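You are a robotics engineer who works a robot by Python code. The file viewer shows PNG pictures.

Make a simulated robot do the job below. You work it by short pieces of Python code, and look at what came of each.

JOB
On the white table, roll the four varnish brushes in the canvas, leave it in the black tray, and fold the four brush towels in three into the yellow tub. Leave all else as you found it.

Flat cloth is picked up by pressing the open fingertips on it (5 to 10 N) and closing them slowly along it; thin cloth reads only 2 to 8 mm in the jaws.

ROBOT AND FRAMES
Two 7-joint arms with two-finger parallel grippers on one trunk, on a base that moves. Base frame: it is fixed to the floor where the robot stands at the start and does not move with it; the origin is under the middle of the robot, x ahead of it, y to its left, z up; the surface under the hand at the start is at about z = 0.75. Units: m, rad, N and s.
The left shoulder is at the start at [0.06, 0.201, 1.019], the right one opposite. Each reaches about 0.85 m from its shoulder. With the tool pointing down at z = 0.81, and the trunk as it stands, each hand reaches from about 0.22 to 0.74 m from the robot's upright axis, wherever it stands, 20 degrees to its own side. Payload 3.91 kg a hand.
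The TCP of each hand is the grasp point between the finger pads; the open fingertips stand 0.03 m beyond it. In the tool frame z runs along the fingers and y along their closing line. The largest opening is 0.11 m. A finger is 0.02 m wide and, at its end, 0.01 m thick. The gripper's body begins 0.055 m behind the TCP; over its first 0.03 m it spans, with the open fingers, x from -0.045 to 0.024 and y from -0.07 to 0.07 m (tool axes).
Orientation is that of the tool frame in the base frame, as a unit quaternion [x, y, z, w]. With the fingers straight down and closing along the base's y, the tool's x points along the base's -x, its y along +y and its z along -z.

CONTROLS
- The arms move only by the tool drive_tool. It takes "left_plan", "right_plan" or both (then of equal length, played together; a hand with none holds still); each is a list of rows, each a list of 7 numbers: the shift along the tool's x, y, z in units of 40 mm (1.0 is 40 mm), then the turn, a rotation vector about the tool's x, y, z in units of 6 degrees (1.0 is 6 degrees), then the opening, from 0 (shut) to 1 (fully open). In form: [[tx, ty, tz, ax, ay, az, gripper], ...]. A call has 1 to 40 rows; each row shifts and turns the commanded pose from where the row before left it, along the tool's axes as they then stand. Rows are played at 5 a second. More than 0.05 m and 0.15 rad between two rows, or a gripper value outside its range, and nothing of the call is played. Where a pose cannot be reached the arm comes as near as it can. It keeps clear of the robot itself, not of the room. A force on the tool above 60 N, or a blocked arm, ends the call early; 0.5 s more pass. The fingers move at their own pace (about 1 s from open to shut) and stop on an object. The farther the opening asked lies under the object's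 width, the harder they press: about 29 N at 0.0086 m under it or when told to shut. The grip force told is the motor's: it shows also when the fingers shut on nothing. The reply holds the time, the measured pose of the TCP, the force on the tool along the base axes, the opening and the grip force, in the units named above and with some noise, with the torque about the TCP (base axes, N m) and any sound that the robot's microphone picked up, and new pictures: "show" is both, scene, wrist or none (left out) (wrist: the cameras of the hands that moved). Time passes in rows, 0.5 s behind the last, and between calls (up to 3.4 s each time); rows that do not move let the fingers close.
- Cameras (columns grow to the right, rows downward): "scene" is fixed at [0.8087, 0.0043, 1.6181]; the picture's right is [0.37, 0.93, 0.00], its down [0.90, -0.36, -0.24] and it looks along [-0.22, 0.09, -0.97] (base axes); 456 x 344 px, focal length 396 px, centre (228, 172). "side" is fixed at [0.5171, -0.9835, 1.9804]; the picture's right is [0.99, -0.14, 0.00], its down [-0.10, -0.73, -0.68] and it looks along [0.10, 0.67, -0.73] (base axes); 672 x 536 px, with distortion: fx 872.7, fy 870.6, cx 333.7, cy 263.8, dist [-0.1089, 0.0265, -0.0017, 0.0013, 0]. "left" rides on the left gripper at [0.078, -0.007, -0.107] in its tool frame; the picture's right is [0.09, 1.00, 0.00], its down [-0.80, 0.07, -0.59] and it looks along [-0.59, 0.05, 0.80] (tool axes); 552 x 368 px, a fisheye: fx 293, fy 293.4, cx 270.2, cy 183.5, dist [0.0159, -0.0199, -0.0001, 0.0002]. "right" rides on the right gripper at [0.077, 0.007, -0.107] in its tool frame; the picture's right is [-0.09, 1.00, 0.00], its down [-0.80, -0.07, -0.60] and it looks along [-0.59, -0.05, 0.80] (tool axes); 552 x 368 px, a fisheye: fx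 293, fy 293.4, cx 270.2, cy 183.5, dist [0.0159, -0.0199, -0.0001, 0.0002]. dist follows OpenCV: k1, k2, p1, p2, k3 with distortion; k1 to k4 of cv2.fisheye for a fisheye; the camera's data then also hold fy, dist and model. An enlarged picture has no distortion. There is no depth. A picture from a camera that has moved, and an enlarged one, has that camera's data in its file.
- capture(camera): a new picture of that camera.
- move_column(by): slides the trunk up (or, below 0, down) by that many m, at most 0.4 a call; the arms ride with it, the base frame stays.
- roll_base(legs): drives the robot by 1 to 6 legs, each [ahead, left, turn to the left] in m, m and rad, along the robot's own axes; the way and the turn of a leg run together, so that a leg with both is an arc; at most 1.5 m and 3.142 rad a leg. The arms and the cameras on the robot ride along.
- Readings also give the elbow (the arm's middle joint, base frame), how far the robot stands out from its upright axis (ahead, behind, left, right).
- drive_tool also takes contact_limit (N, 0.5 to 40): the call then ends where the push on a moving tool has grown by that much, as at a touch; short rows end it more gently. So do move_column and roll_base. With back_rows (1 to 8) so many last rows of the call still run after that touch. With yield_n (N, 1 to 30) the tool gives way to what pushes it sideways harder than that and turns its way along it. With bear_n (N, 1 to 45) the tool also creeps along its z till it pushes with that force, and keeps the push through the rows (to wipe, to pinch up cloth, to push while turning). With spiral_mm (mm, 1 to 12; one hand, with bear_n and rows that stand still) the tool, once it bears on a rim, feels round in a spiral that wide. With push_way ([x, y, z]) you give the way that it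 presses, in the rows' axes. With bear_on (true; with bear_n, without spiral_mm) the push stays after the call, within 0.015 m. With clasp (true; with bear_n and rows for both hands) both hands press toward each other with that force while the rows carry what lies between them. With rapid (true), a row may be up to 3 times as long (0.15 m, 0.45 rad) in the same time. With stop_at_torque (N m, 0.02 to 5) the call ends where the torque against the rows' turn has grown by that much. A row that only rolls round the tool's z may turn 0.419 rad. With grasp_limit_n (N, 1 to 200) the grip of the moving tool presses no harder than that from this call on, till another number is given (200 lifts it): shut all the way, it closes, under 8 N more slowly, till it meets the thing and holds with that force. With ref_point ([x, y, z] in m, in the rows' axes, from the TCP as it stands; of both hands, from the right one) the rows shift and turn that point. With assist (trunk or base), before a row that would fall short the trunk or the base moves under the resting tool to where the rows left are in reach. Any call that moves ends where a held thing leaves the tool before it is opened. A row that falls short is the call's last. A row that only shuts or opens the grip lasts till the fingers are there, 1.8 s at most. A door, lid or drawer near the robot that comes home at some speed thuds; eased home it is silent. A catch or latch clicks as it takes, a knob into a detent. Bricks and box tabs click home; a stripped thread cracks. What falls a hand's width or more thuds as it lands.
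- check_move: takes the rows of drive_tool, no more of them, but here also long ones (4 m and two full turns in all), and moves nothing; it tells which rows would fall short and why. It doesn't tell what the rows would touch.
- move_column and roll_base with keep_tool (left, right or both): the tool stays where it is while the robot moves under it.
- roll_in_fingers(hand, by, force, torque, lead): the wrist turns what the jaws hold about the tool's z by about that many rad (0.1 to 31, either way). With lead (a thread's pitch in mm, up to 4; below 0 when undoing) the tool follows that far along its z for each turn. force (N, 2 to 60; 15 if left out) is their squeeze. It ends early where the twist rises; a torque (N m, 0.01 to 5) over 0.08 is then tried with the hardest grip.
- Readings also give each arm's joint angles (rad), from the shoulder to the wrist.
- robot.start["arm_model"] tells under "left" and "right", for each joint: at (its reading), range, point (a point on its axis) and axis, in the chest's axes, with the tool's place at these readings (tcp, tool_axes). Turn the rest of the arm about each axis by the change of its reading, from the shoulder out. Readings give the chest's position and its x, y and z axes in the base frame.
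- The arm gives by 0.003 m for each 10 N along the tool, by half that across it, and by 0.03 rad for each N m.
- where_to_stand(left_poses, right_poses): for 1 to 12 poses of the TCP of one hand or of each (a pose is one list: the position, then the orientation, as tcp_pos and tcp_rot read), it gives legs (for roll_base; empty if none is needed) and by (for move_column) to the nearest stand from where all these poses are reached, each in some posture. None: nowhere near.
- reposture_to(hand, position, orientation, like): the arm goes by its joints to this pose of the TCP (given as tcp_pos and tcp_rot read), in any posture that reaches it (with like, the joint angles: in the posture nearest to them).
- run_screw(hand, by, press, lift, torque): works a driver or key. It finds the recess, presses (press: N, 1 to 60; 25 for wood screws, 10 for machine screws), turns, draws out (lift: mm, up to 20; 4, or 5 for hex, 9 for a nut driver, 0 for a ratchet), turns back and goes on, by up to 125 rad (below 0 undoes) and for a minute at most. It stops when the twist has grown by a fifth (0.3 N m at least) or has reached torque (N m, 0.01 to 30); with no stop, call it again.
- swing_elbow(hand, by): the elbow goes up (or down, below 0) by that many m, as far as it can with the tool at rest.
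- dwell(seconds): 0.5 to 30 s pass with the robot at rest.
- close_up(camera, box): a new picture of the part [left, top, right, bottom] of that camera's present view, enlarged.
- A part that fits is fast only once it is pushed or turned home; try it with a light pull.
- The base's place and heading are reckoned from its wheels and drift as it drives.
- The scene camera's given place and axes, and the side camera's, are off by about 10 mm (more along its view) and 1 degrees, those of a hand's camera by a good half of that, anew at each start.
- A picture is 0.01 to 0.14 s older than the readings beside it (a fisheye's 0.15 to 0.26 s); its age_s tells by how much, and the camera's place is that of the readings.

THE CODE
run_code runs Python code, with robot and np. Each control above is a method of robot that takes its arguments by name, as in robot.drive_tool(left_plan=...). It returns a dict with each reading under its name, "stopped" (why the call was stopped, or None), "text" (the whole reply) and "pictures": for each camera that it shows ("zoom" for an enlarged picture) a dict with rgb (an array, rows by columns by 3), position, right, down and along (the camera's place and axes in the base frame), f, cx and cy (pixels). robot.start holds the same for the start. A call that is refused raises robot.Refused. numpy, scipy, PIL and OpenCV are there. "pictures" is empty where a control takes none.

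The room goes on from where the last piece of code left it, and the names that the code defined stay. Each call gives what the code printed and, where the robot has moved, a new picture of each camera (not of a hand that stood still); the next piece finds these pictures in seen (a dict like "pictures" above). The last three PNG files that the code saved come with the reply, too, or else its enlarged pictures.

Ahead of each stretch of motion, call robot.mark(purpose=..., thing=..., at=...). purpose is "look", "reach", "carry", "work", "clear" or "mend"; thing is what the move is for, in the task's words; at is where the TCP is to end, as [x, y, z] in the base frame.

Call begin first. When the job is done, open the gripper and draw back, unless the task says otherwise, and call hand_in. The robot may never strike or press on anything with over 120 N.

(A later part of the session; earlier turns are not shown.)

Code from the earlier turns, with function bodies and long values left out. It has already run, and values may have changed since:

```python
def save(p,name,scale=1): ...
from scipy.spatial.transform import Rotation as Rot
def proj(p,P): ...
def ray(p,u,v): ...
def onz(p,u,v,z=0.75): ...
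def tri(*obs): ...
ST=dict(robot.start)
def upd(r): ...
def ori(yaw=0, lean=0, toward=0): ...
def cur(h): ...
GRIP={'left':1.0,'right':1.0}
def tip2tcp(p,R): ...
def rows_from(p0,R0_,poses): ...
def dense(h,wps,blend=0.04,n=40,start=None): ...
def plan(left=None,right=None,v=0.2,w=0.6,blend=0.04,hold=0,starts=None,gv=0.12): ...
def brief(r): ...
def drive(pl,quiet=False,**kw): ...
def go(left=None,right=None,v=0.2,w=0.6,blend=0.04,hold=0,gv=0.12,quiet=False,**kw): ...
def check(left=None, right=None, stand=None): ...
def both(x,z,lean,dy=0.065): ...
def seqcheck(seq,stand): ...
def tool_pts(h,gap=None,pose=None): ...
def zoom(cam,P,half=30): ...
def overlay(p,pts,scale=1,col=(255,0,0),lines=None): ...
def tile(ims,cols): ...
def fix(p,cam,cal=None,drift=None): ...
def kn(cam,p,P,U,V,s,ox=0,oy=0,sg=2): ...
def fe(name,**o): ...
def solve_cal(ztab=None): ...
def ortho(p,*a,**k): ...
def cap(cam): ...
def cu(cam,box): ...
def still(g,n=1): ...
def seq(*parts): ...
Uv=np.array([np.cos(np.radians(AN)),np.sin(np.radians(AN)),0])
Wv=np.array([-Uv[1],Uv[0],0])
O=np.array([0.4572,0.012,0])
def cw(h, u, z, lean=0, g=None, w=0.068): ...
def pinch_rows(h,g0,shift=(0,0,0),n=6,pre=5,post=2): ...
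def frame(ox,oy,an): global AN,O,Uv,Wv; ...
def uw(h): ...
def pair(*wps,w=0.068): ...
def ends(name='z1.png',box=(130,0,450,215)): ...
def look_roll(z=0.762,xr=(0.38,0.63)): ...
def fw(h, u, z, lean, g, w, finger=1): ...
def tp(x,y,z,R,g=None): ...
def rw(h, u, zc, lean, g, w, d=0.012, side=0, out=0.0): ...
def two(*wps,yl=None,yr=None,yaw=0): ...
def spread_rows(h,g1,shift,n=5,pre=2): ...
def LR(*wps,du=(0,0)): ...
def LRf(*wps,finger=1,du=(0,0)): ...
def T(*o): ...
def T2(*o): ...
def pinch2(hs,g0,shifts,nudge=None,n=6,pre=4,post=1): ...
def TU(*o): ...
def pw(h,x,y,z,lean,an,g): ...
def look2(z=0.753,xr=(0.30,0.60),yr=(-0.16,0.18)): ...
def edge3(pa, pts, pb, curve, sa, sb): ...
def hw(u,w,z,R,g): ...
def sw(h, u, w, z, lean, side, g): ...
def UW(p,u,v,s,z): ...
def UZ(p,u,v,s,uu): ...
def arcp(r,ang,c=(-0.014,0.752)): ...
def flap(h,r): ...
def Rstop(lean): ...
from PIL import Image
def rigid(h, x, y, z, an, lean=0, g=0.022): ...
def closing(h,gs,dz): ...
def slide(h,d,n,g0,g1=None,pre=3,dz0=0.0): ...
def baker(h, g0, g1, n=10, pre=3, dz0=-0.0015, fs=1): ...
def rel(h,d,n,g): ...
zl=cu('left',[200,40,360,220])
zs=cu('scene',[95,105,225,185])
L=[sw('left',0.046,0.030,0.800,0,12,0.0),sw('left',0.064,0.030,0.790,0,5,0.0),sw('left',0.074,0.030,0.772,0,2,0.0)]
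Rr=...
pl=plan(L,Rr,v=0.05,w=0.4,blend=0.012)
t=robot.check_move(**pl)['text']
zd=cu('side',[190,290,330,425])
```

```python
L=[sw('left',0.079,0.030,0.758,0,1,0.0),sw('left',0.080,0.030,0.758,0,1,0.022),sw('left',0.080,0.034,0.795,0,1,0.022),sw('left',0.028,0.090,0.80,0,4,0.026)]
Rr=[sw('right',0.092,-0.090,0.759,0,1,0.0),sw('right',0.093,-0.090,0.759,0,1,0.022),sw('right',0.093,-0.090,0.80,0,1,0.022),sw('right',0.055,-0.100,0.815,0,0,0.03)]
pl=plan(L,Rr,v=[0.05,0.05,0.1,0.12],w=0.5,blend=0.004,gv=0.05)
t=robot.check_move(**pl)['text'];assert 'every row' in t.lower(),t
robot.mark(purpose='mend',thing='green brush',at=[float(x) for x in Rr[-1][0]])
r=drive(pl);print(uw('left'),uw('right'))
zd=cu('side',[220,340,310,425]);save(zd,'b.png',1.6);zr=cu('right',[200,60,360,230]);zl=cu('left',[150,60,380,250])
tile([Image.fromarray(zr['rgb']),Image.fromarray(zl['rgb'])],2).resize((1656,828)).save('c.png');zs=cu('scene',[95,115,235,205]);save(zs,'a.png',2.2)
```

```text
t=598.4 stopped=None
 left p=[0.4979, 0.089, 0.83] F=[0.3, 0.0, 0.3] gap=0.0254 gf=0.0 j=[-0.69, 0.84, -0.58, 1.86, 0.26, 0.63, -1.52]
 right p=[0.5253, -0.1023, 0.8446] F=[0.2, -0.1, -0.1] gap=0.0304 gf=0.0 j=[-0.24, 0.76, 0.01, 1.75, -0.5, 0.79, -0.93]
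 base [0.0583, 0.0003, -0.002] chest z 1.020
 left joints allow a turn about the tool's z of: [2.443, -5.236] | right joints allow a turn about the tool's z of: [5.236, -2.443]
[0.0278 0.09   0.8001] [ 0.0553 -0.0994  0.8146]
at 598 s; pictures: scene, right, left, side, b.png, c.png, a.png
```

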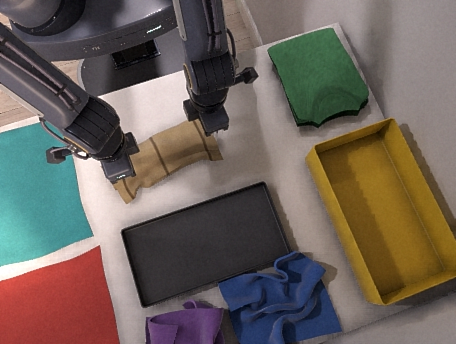

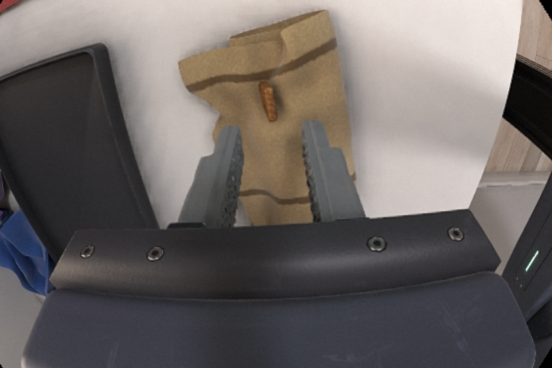

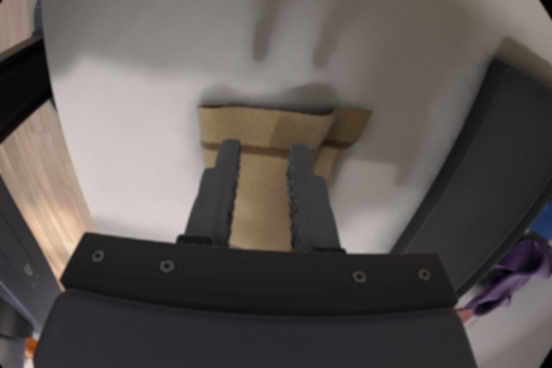

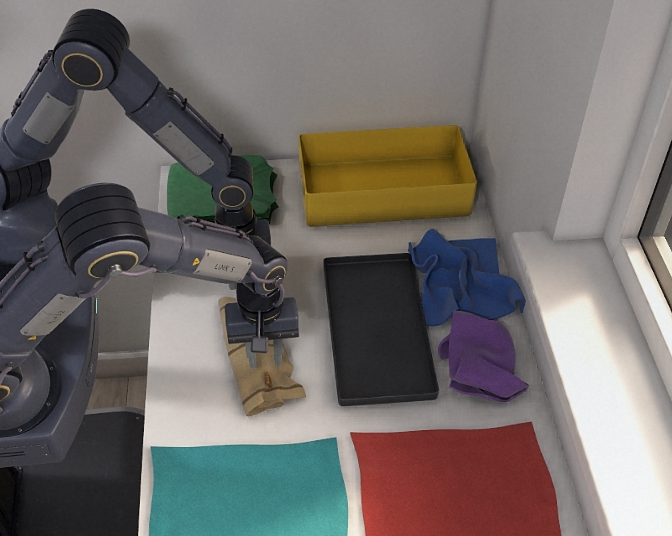

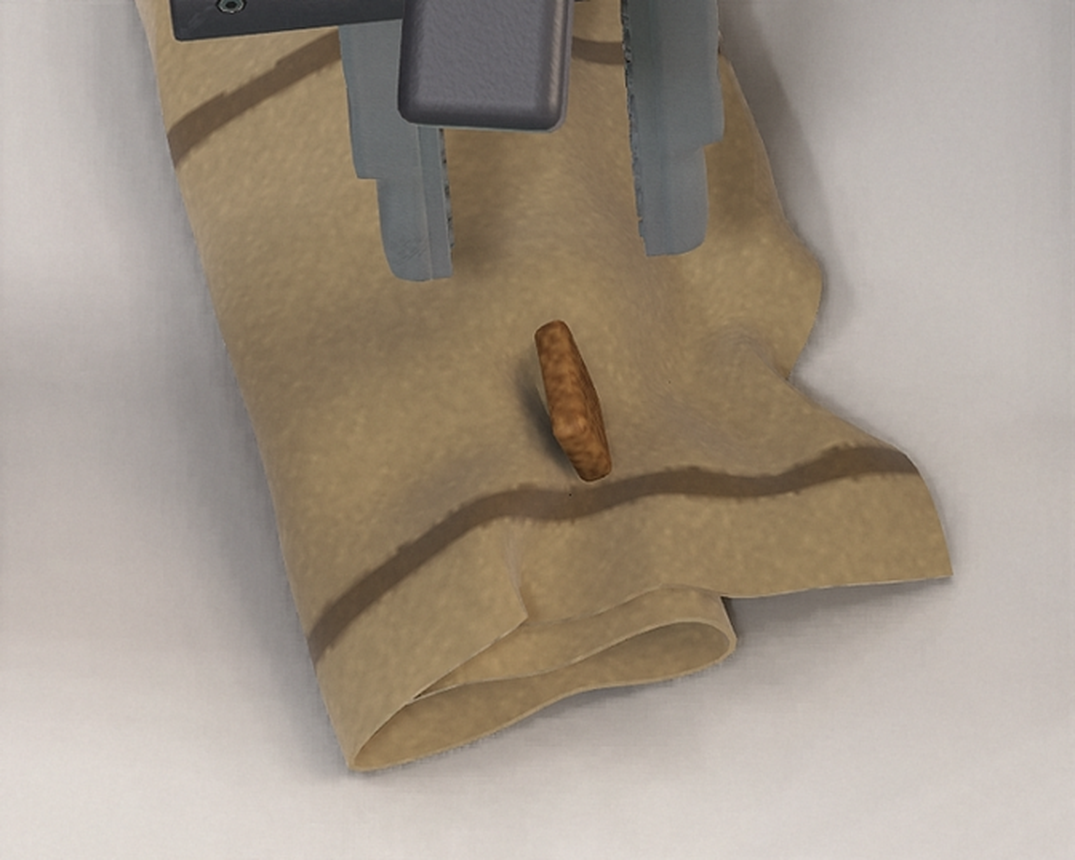

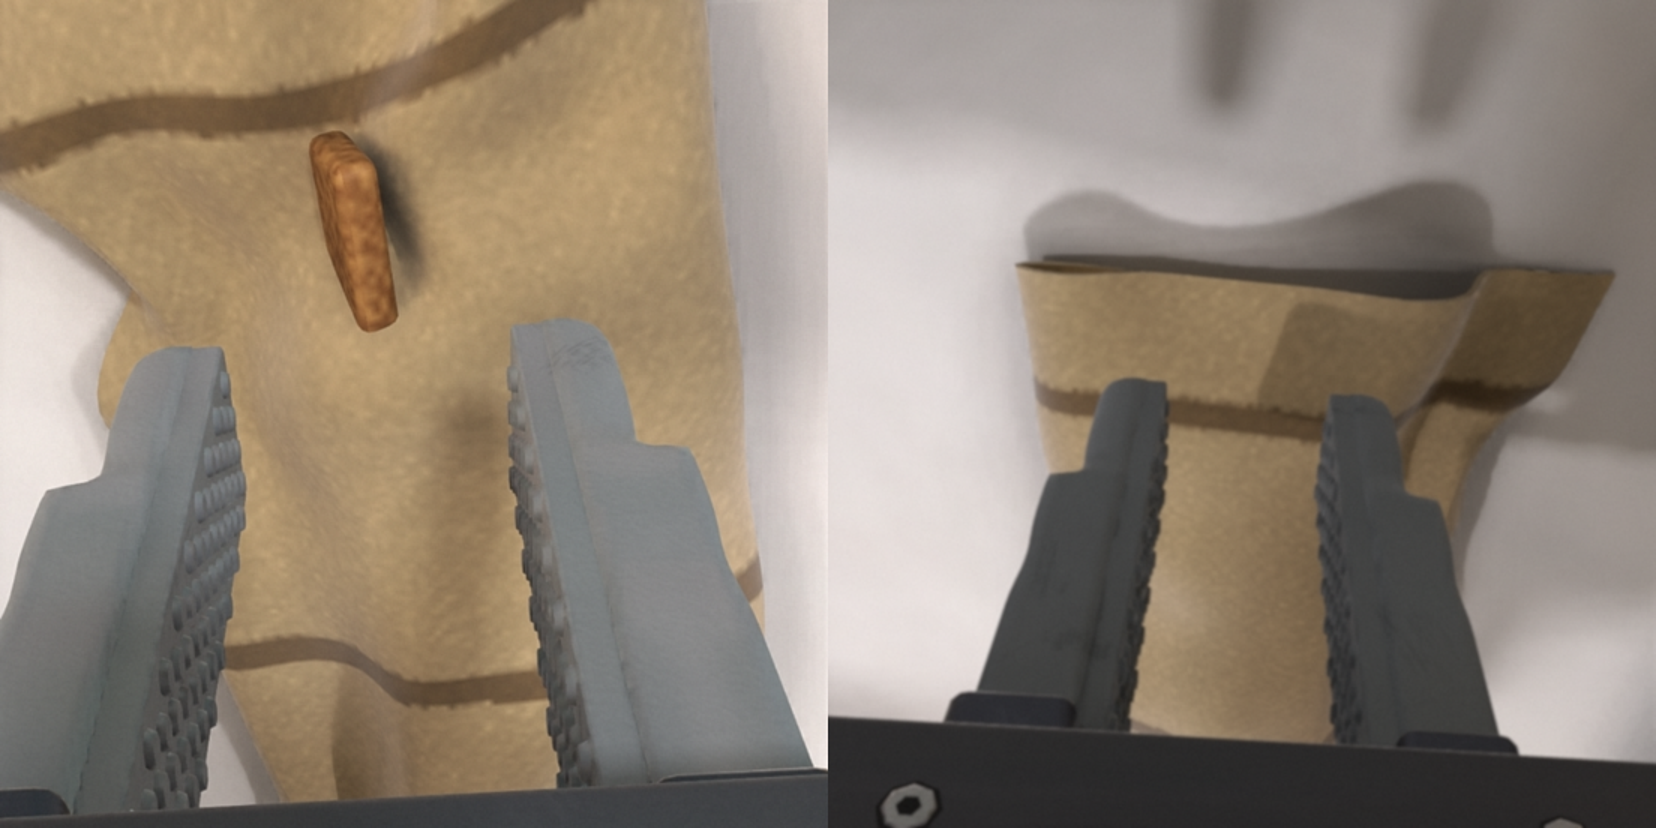

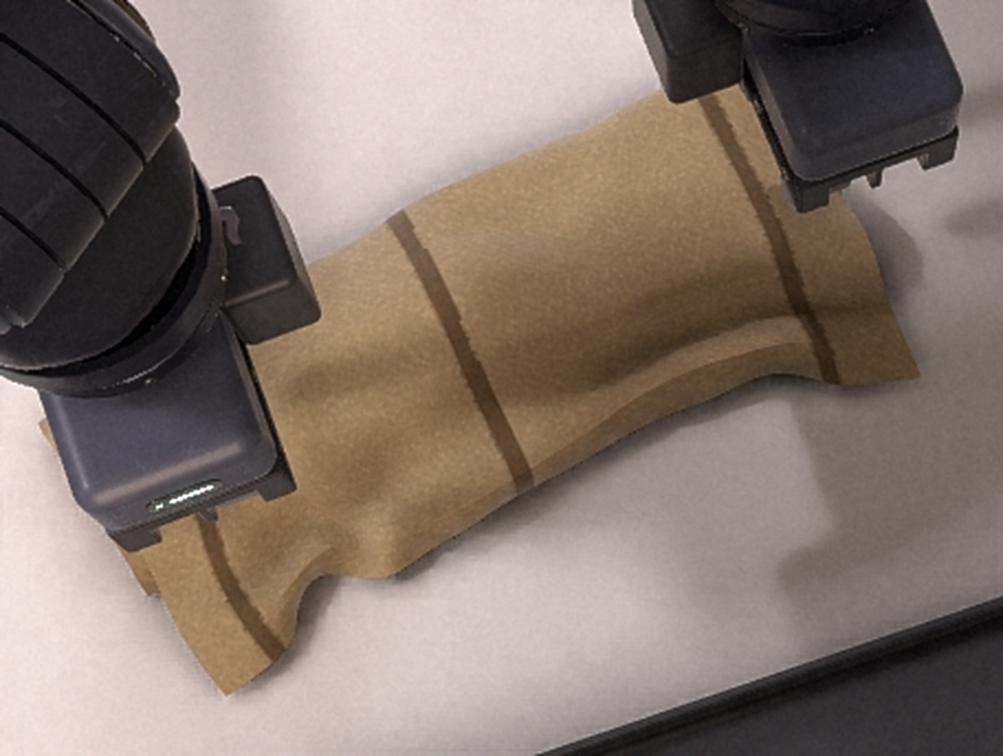

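```python
print(TU((zd,550,326,1.6),(zr,378,322,1.5)),TU((zd,572,432,1.6),(zr,352,172,1.5)),TU((zd,596,476,1.6),(zr,329,136,1.5)))
for (u,v,z) in [(1018-828,264,0.76),(1250-828,285,0.765),(1465-828,295,0.765),(1612-828,272,0.752)]: print(UW(zl,u,v,1.5,z))
```

```text
(array([ 0.0555, -0.0957,  0.7804]), [4.5, 5.9]) (array([ 0.0573, -0.115 ,  0.7764]), [4.4, 6.0]) (array([ 0.0605, -0.1167,  0.7654]), [4.0, 5.3])
[-0.0169  0.0992  0.76  ]
[0.0281 0.1013 0.765 ]
[0.0693 0.103  0.765 ]
[0.1012 0.1044 0.752 ]
at 598 s; pictures: none, as the robot has not moved
```

```python
def yw(h,u,w,z,lean,side,yaw,g):
    R=Rot.from_euler('z',yaw,degrees=True)*sw(h,u,w,z,lean,side,g)[1]
    return (tip2tcp(O+u*Uv+w*Wv+[0,0,z],R),R,g)
L=[sw('left',0.030,0.092,0.78,0,4,0.026),sw('left',0.030,0.092,0.757,0,4,0.026)]
Rr=[yw('right',0.055,-0.110,0.79,-10,0,6,0.020),yw('right',0.0585,-0.110,0.7695,-10,0,6,0.020)]
pl=plan(L,Rr,v=[0.07,0.05],blend=0.006)
t=robot.check_move(**pl)['text'];assert 'every row' in t.lower(),t
robot.mark(purpose='mend',thing='green brush',at=[float(x) for x in Rr[-1][0]])
r=drive(pl);print(uw('left'),uw('right'))
zd=cu('side',[220,340,310,425]);save(zd,'b.png',1.6);ends(box=(170,50,390,220))
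```

```text
t=600.0 stopped=None
 left p=[0.4993, 0.0911, 0.7867] F=[0.2, 0.4, 0.6] gap=0.0254 gf=0.2 j=[-0.6, 0.93, -0.51, 1.85, 0.27, 0.52, -1.56]
 right p=[0.5232, -0.1139, 0.8008] F=[0.1, -0.6, 2.9] gap=0.0204 gf=0.1 j=[-0.29, 0.79, -0.12, 1.91, -0.71, 0.42, -0.84]
 base [0.0583, 0.0003, -0.002] chest z 1.020
 left joints allow a turn about the tool's z of: [2.443, -5.236] | right joints allow a turn about the tool's z of: [5.411, -2.443]
[0.0293 0.092  0.7568] [ 0.0585 -0.1103  0.7713]
at 600 s; pictures: scene, right, left, side, b.png, z1.png
```

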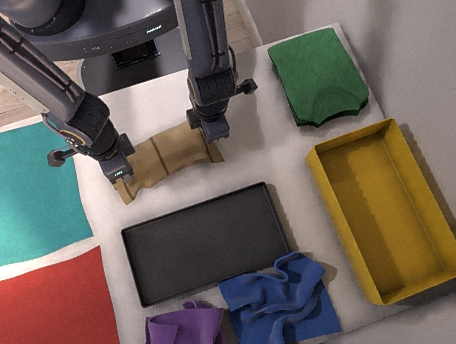

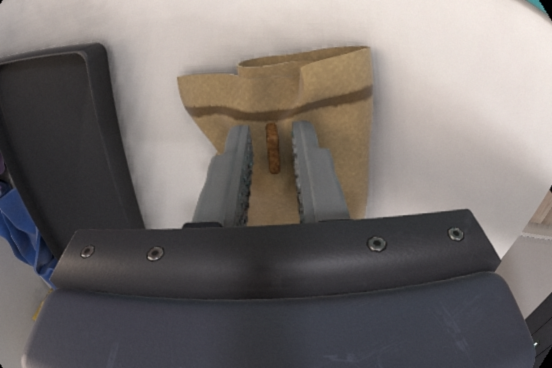

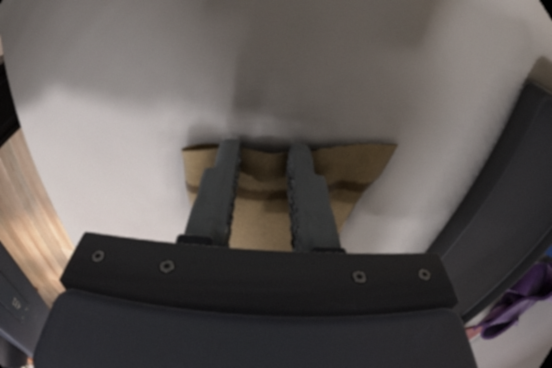

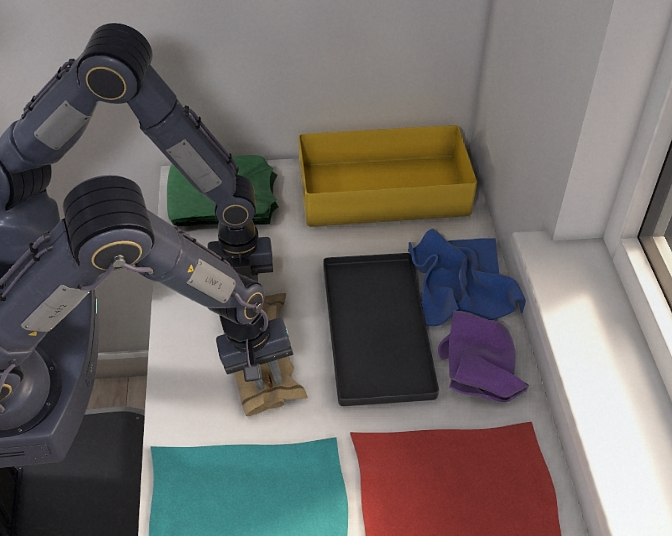

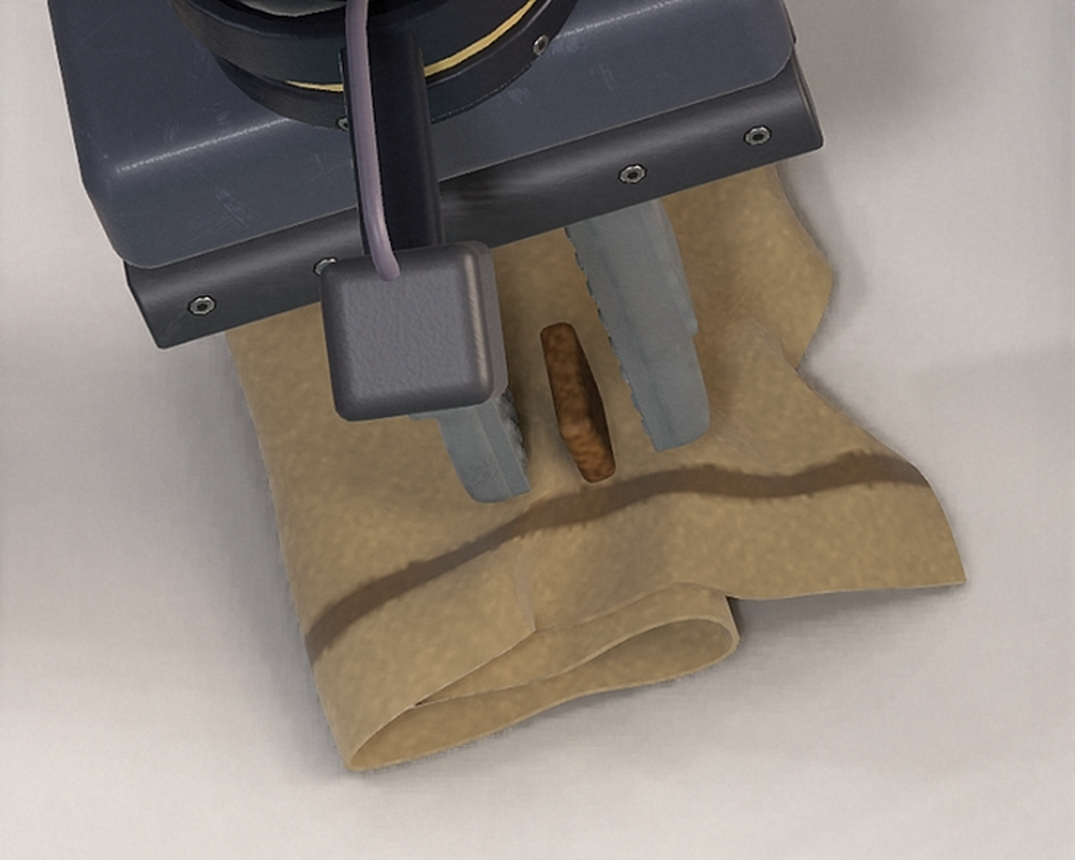

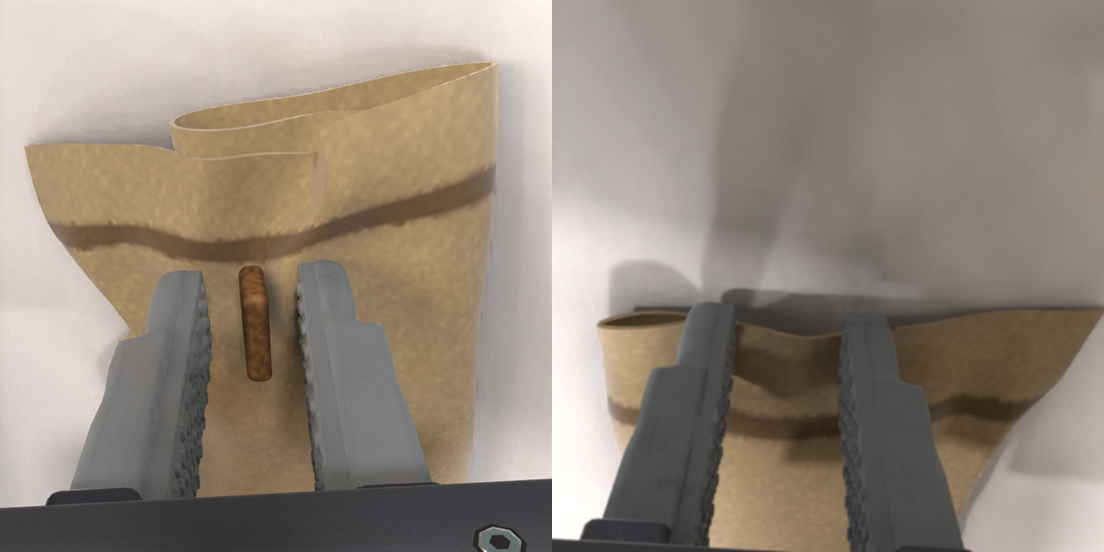

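```python
pl=plan([sw('left',0.0295,0.090,0.755,0,-1,0.0254)],[yw('right',0.0582,-0.110,0.7735,-10,0,6,0.0)],v=0.03,gv=0.04,hold=2)
r=drive(pl);GRIP['right']=0
r=drive({'left_plan':still(0.0254,4)},bear_n=14,bear_on=True)
print(uw('left'),uw('right'))
ax=np.array([0.09,-1,0.10]);ax/=np.linalg.norm(ax)
robot.mark(purpose='mend',thing='green brush',at=[float(x) for x in cur('right')[0]+0.2*ax])
r=drive({'right_plan':rel('right',0.05*ax,8,0.0)},contact_limit=9)
print(uw('left'),uw('right'))
zd=cu('side',[200,290,340,450]);save(zd,'b.png',1.6);zs=cu('scene',[85,105,235,215]);save(zs,'a.png',2.2)
```

```text
t=601.4 stopped=None
 left p=[0.5003, 0.0867, 0.7848] F=[0.2, 0.2, 0.8] gap=0.0254 gf=0.0 j=[-0.7, 0.99, -0.59, 1.83, 0.27, 0.55, -1.49]
 right p=[0.5232, -0.1132, 0.8015] F=[0.3, -0.4, 0.1] gap=0.0056 gf=5.9 j=[-0.3, 0.79, -0.12, 1.91, -0.71, 0.43, -0.84]
 base [0.0583, 0.0004, -0.002] chest z 1.020
 left joints allow a turn about the tool's z of: [2.618, -5.236] | right joints allow a turn about the tool's z of: [4.712, -2.443]
t=602.5 stopped=None
 left p=[0.5006, 0.0866, 0.783] F=[-3.1, 1.5, 15.9] gap=0.0252 gf=0.1 j=[-0.7, 1.0, -0.59, 1.83, 0.28, 0.54, -1.5]
 right p=[0.5226, -0.1133, 0.802] F=[0.2, -0.5, 0.0] gap=0.0056 gf=6.8 j=[-0.3, 0.79, -0.12, 1.91, -0.71, 0.43, -0.84]
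 base [0.0583, 0.0003, -0.002] chest z 1.020
 left joints allow a turn about the tool's z of: [2.618, -5.236]
[0.0308 0.0899 0.753 ] [ 0.0578 -0.1098  0.7725]
t=605.1 stopped=stopped in row 8 (right hand): the force on the tool changed by as much as was asked; the commanded pose now lies on the row's line, as far along as the tool got
 left p=[0.5011, 0.084, 0.7829] F=[-0.1, -4.2, 13.5] gap=0.0254 gf=0.1 j=[-0.7, 0.99, -0.58, 1.83, 0.28, 0.54, -1.5]
 right p=[0.5261, -0.1505, 0.806] F=[-0.1, 3.2, -0.5] gap=0.0048 gf=29.0 j=[-0.18, 0.74, -0.09, 1.92, -0.71, 0.43, -0.95]
 base [0.0583, 0.0003, -0.002] chest z 1.020
 right joints allow a turn about the tool's z of: [5.236, -2.443] | stopped in row 8 (right hand): the force on the tool changed by as much as was asked; the commanded pose now lies on the row's line, as far along as the tool got
[0.0313 0.0871 0.7529] [ 0.0612 -0.1466  0.7765]
at 605 s; pictures: scene, right, left, side, b.png, a.png
```

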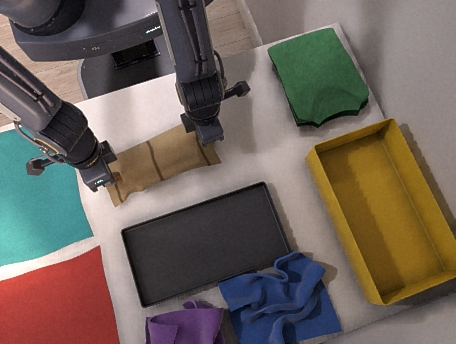

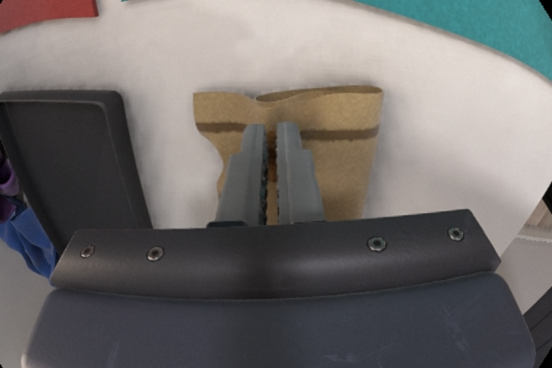

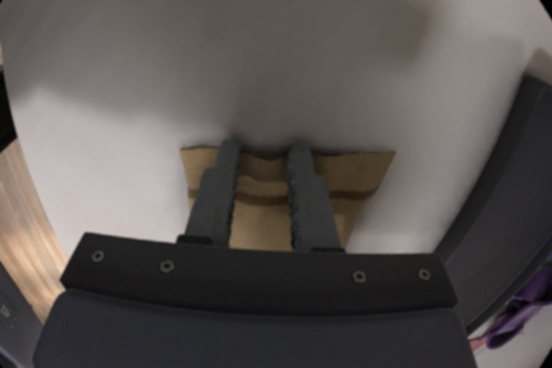

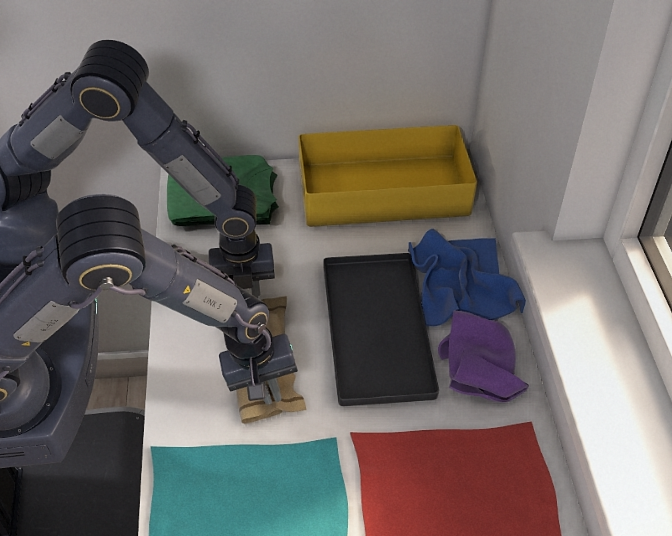

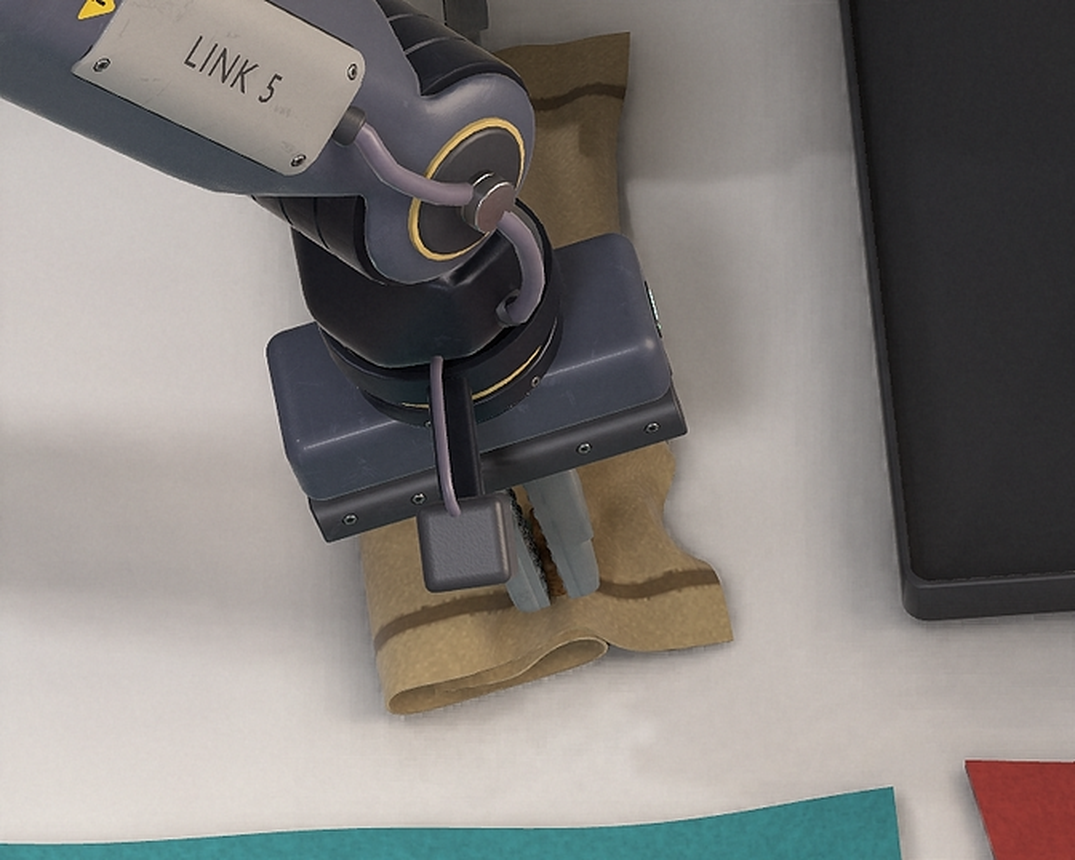

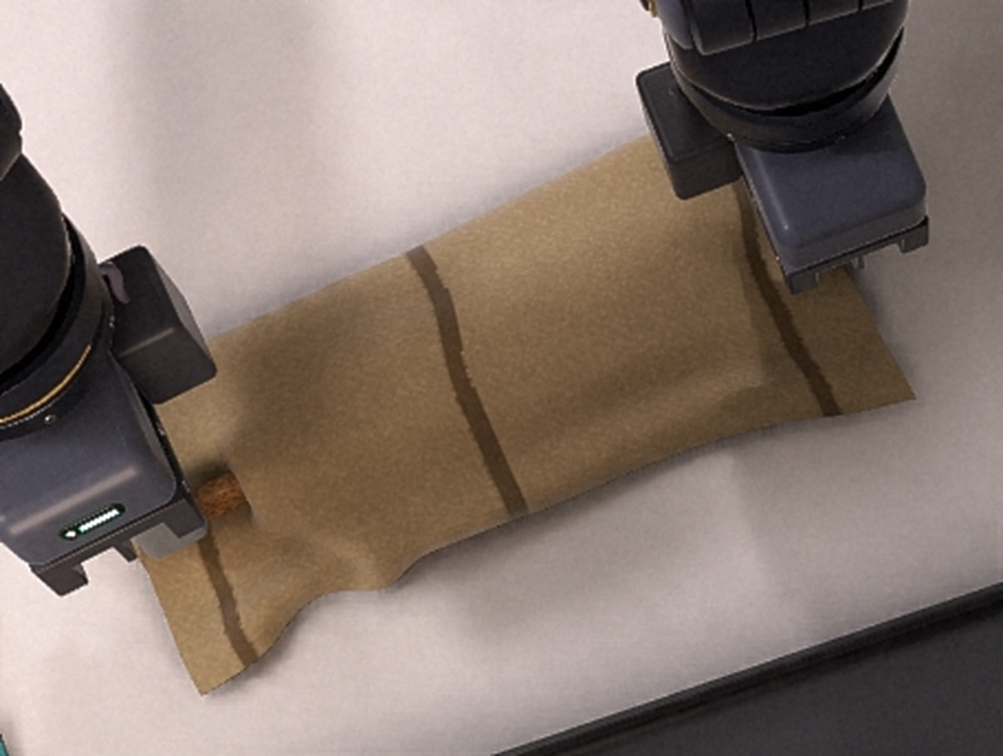

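```python
r=drive({'left_plan':still(0.0254,4)},bear_n=28,bear_on=True,quiet=True)
ax=np.array([0.09,-1,0.35]);ax/=np.linalg.norm(ax)
r=drive({'right_plan':rel('right',0.04*ax,8,0.0)},contact_limit=15)
print(uw('left'),uw('right'))
zd=cu('side',[200,290,340,450]);save(zd,'b.png',1.6);zs=cu('scene',[75,105,235,225]);save(zs,'a.png',2.2)
```

```text
t=608.1 stopped=None
 left p=[0.5024, 0.0823, 0.782] F=[2.1, -9.2, 26.4] gap=0.0252 gf=0.0 j=[-0.68, 1.0, -0.57, 1.81, 0.28, 0.56, -1.5]
 right p=[0.5278, -0.1833, 0.8185] F=[-3.2, 13.2, -2.8] gap=0.0050 gf=28.8 j=[-0.06, 0.68, -0.04, 1.92, -0.68, 0.48, -1.08]
 base [0.0583, 0.0003, -0.002] chest z 1.020
 right joints allow a turn about the tool's z of: [5.585, -2.269]
[0.0322 0.0852 0.752 ] [ 0.0627 -0.1793  0.7889]
at 609 s; pictures: scene, right, side, b.png, a.png
```

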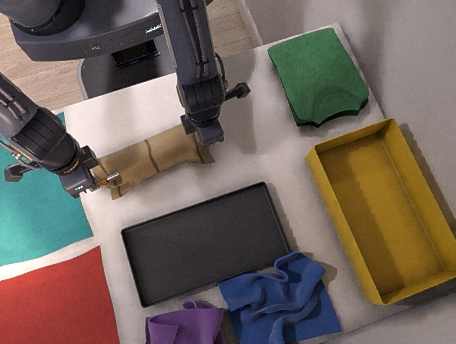

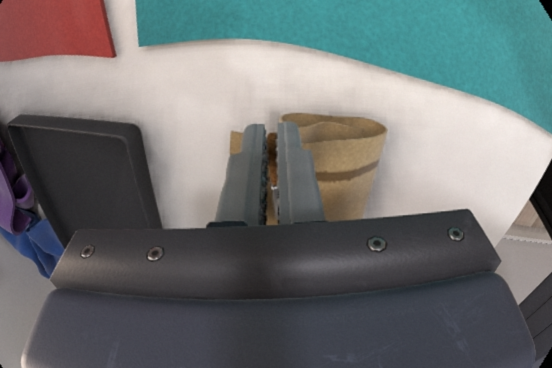

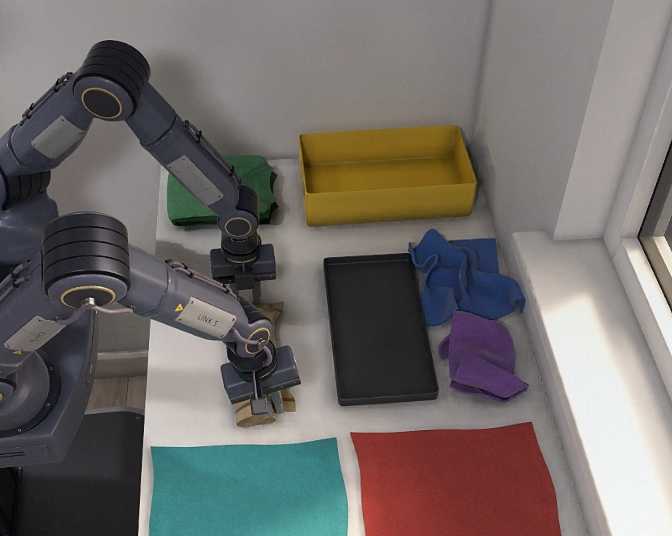

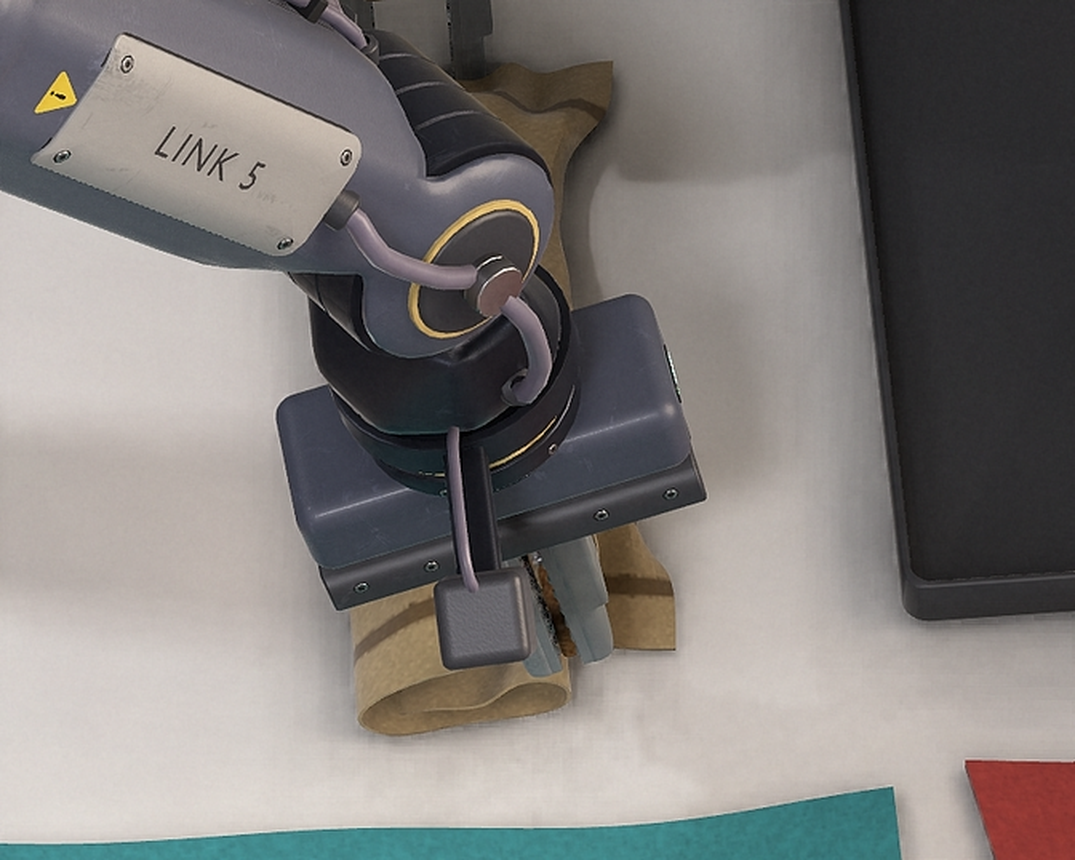

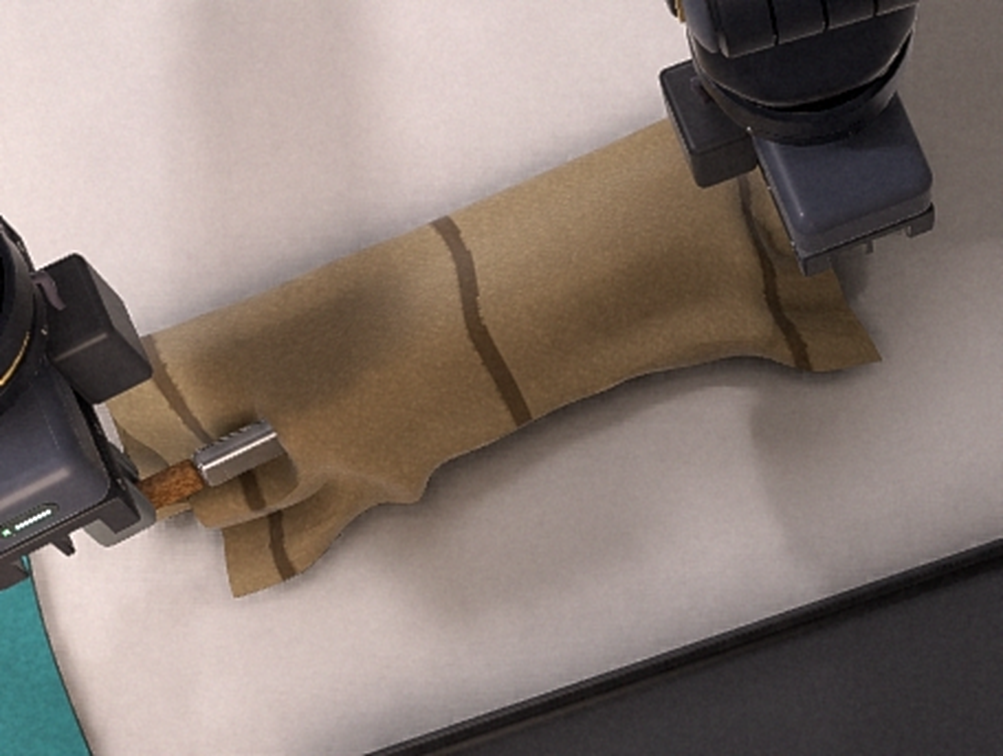

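```python
pl={'right_plan':rel('right',np.array([0.002,0.014,-0.008]),4,0.0)+still(0.02,1)+rel('right',np.array([-0.003,0.036,-0.003]),5,0.02)}
robot.mark(purpose='mend',thing='green brush',at=[float(x) for x in cur('right')[0]+np.array([0,0.05,-0.01])])
r=drive(pl);print(uw('left'),uw('right'))
zd=cu('side',[220,350,310,435]);save(zd,'b.png',1.6);zr=cu('right',[190,60,360,230]);save(zr,'c.png',1.5);zs=cu('scene',[75,135,175,215]);save(zs,'a.png',2.2)
```

```text
t=611.5 stopped=None
 left p=[0.5023, 0.083, 0.782] F=[1.8, -6.3, 26.6] gap=0.0252 gf=0.1 j=[-0.68, 1.0, -0.57, 1.81, 0.28, 0.56, -1.5]
 right p=[0.528, -0.1392, 0.8074] F=[0.0, -0.2, 0.1] gap=0.0200 gf=0.1 j=[-0.21, 0.76, -0.09, 1.91, -0.7, 0.45, -0.92]
 base [0.0583, 0.0004, -0.002] chest z 1.020
 right joints allow a turn about the tool's z of: [5.061, -2.443]
[0.032 0.086 0.752] [ 0.0631 -0.1357  0.7778]
at 611 s; pictures: scene, right, side, b.png, c.png, a.png
```

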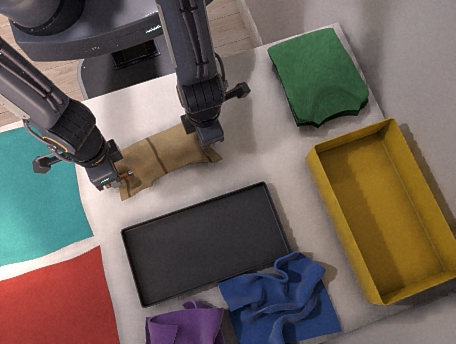

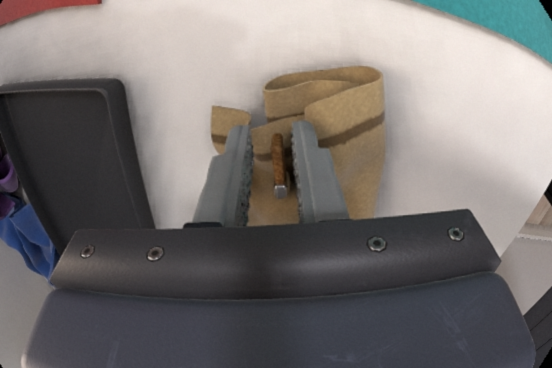

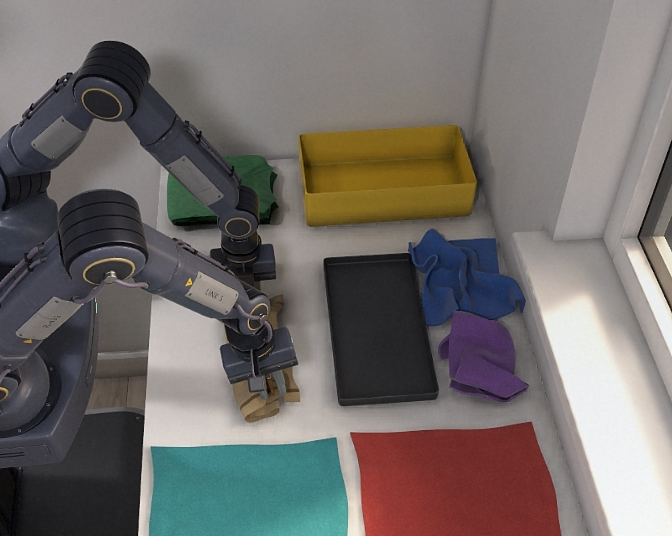

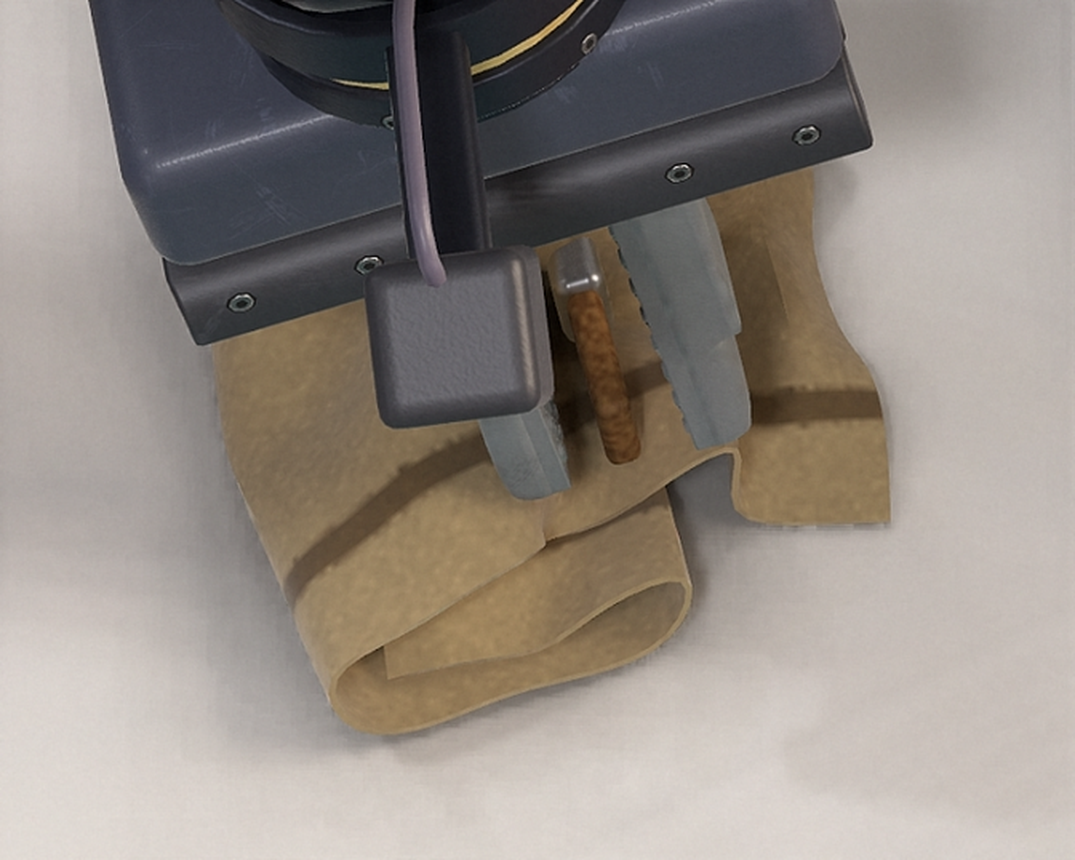

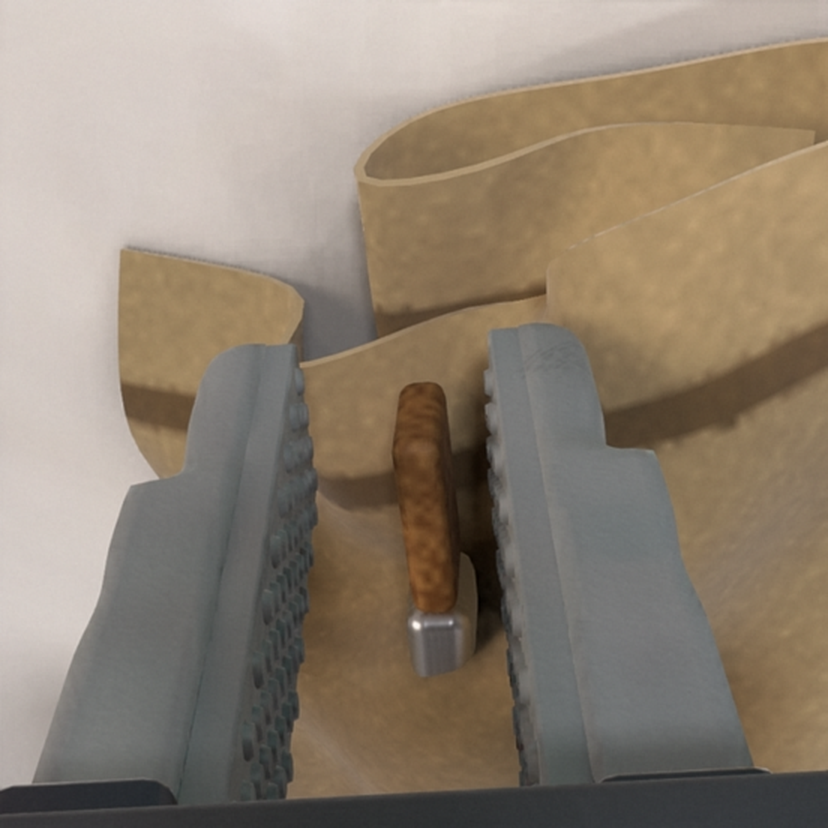

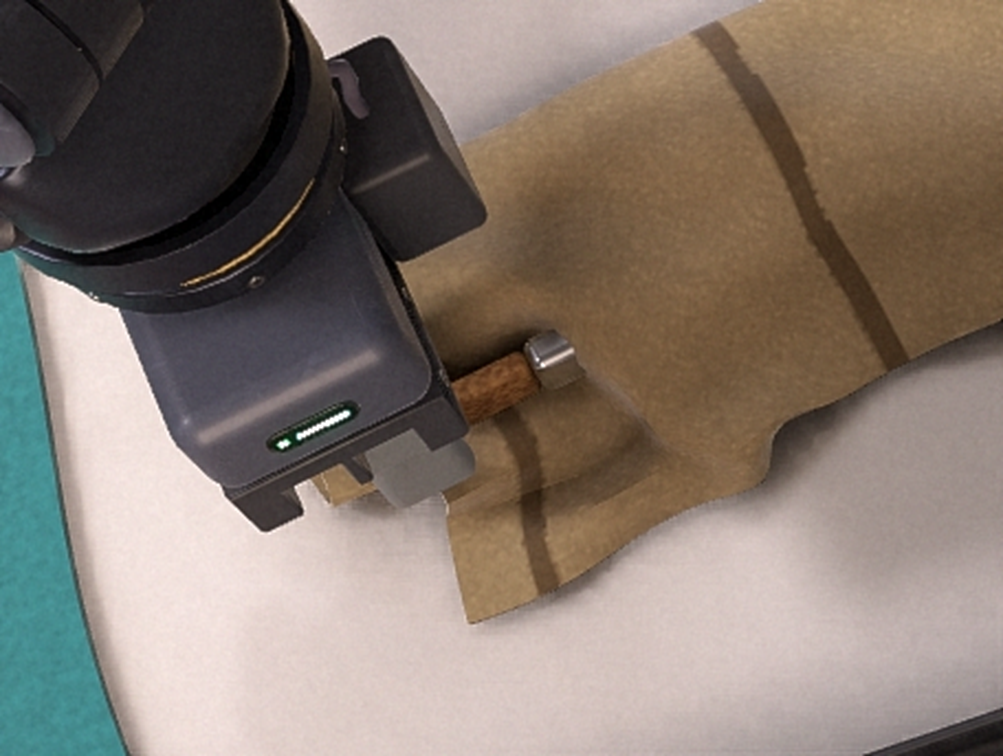

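```python
pl=plan(None,[yw('right',0.0585,-0.109,0.7775,-10,0,6,0.020)],v=0.05)
r=drive(pl,quiet=True)
r=drive({'right_plan':still(0.0,1)+still(0,1)});GRIP['right']=0;print(uw('right'))
Rr=[yw('right',0.060,-0.135,0.783,-10,0,6,0.0),yw('right',0.061,-0.146,0.786,38,0,6,0.0)]
pl=plan(None,Rr,v=0.03,w=0.45,blend=0.003)
t=robot.check_move(**pl)['text'];assert 'every row' in t.lower(),t
robot.mark(purpose='mend',thing='green brush',at=[float(x) for x in Rr[-1][0]])
r=drive(pl,contact_limit=16);print(uw('left'),uw('right'))
zd=cu('side',[220,350,310,435]);save(zd,'b.png',1.6);zr=cu('right',[190,60,360,230]);save(zr,'c.png',1.5);zs=cu('scene',[75,115,225,225]);save(zs,'a.png',2.2)
```

```text
t=613.6 stopped=None
 left p=[0.5023, 0.0831, 0.782] F=[1.7, -5.9, 26.8] gap=0.0252 gf=0.1 j=[-0.68, 1.0, -0.58, 1.81, 0.28, 0.56, -1.5]
 right p=[0.5236, -0.1121, 0.8068] F=[0.1, -0.2, 0.1] gap=0.0000 gf=22.6 j=[-0.29, 0.78, -0.11, 1.91, -0.71, 0.44, -0.84]
 base [0.0583, 0.0003, -0.002] chest z 1.020
 right joints allow a turn about the tool's z of: [4.712, -2.443]
[ 0.0589 -0.1086  0.7773]
t=617.2 stopped=None
 left p=[0.5023, 0.0832, 0.782] F=[1.4, -5.9, 27.4] gap=0.0252 gf=0.0 j=[-0.68, 1.0, -0.58, 1.81, 0.28, 0.56, -1.5]
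 right p=[0.5499, -0.1471, 0.81] F=[0.2, -0.2, 0.0] gap=0.0000 gf=22.5 j=[-0.04, 1.19, 0.1, 1.06, -0.35, 1.63, -1.33]
 base [0.0583, 0.0003, -0.002] chest z 1.020
 right joints allow a turn about the tool's z of: [5.061, -1.92]
[0.032  0.0862 0.752 ] [ 0.0615 -0.146   0.7864]
at 617 s; pictures: scene, right, side, b.png, c.png, a.png
```

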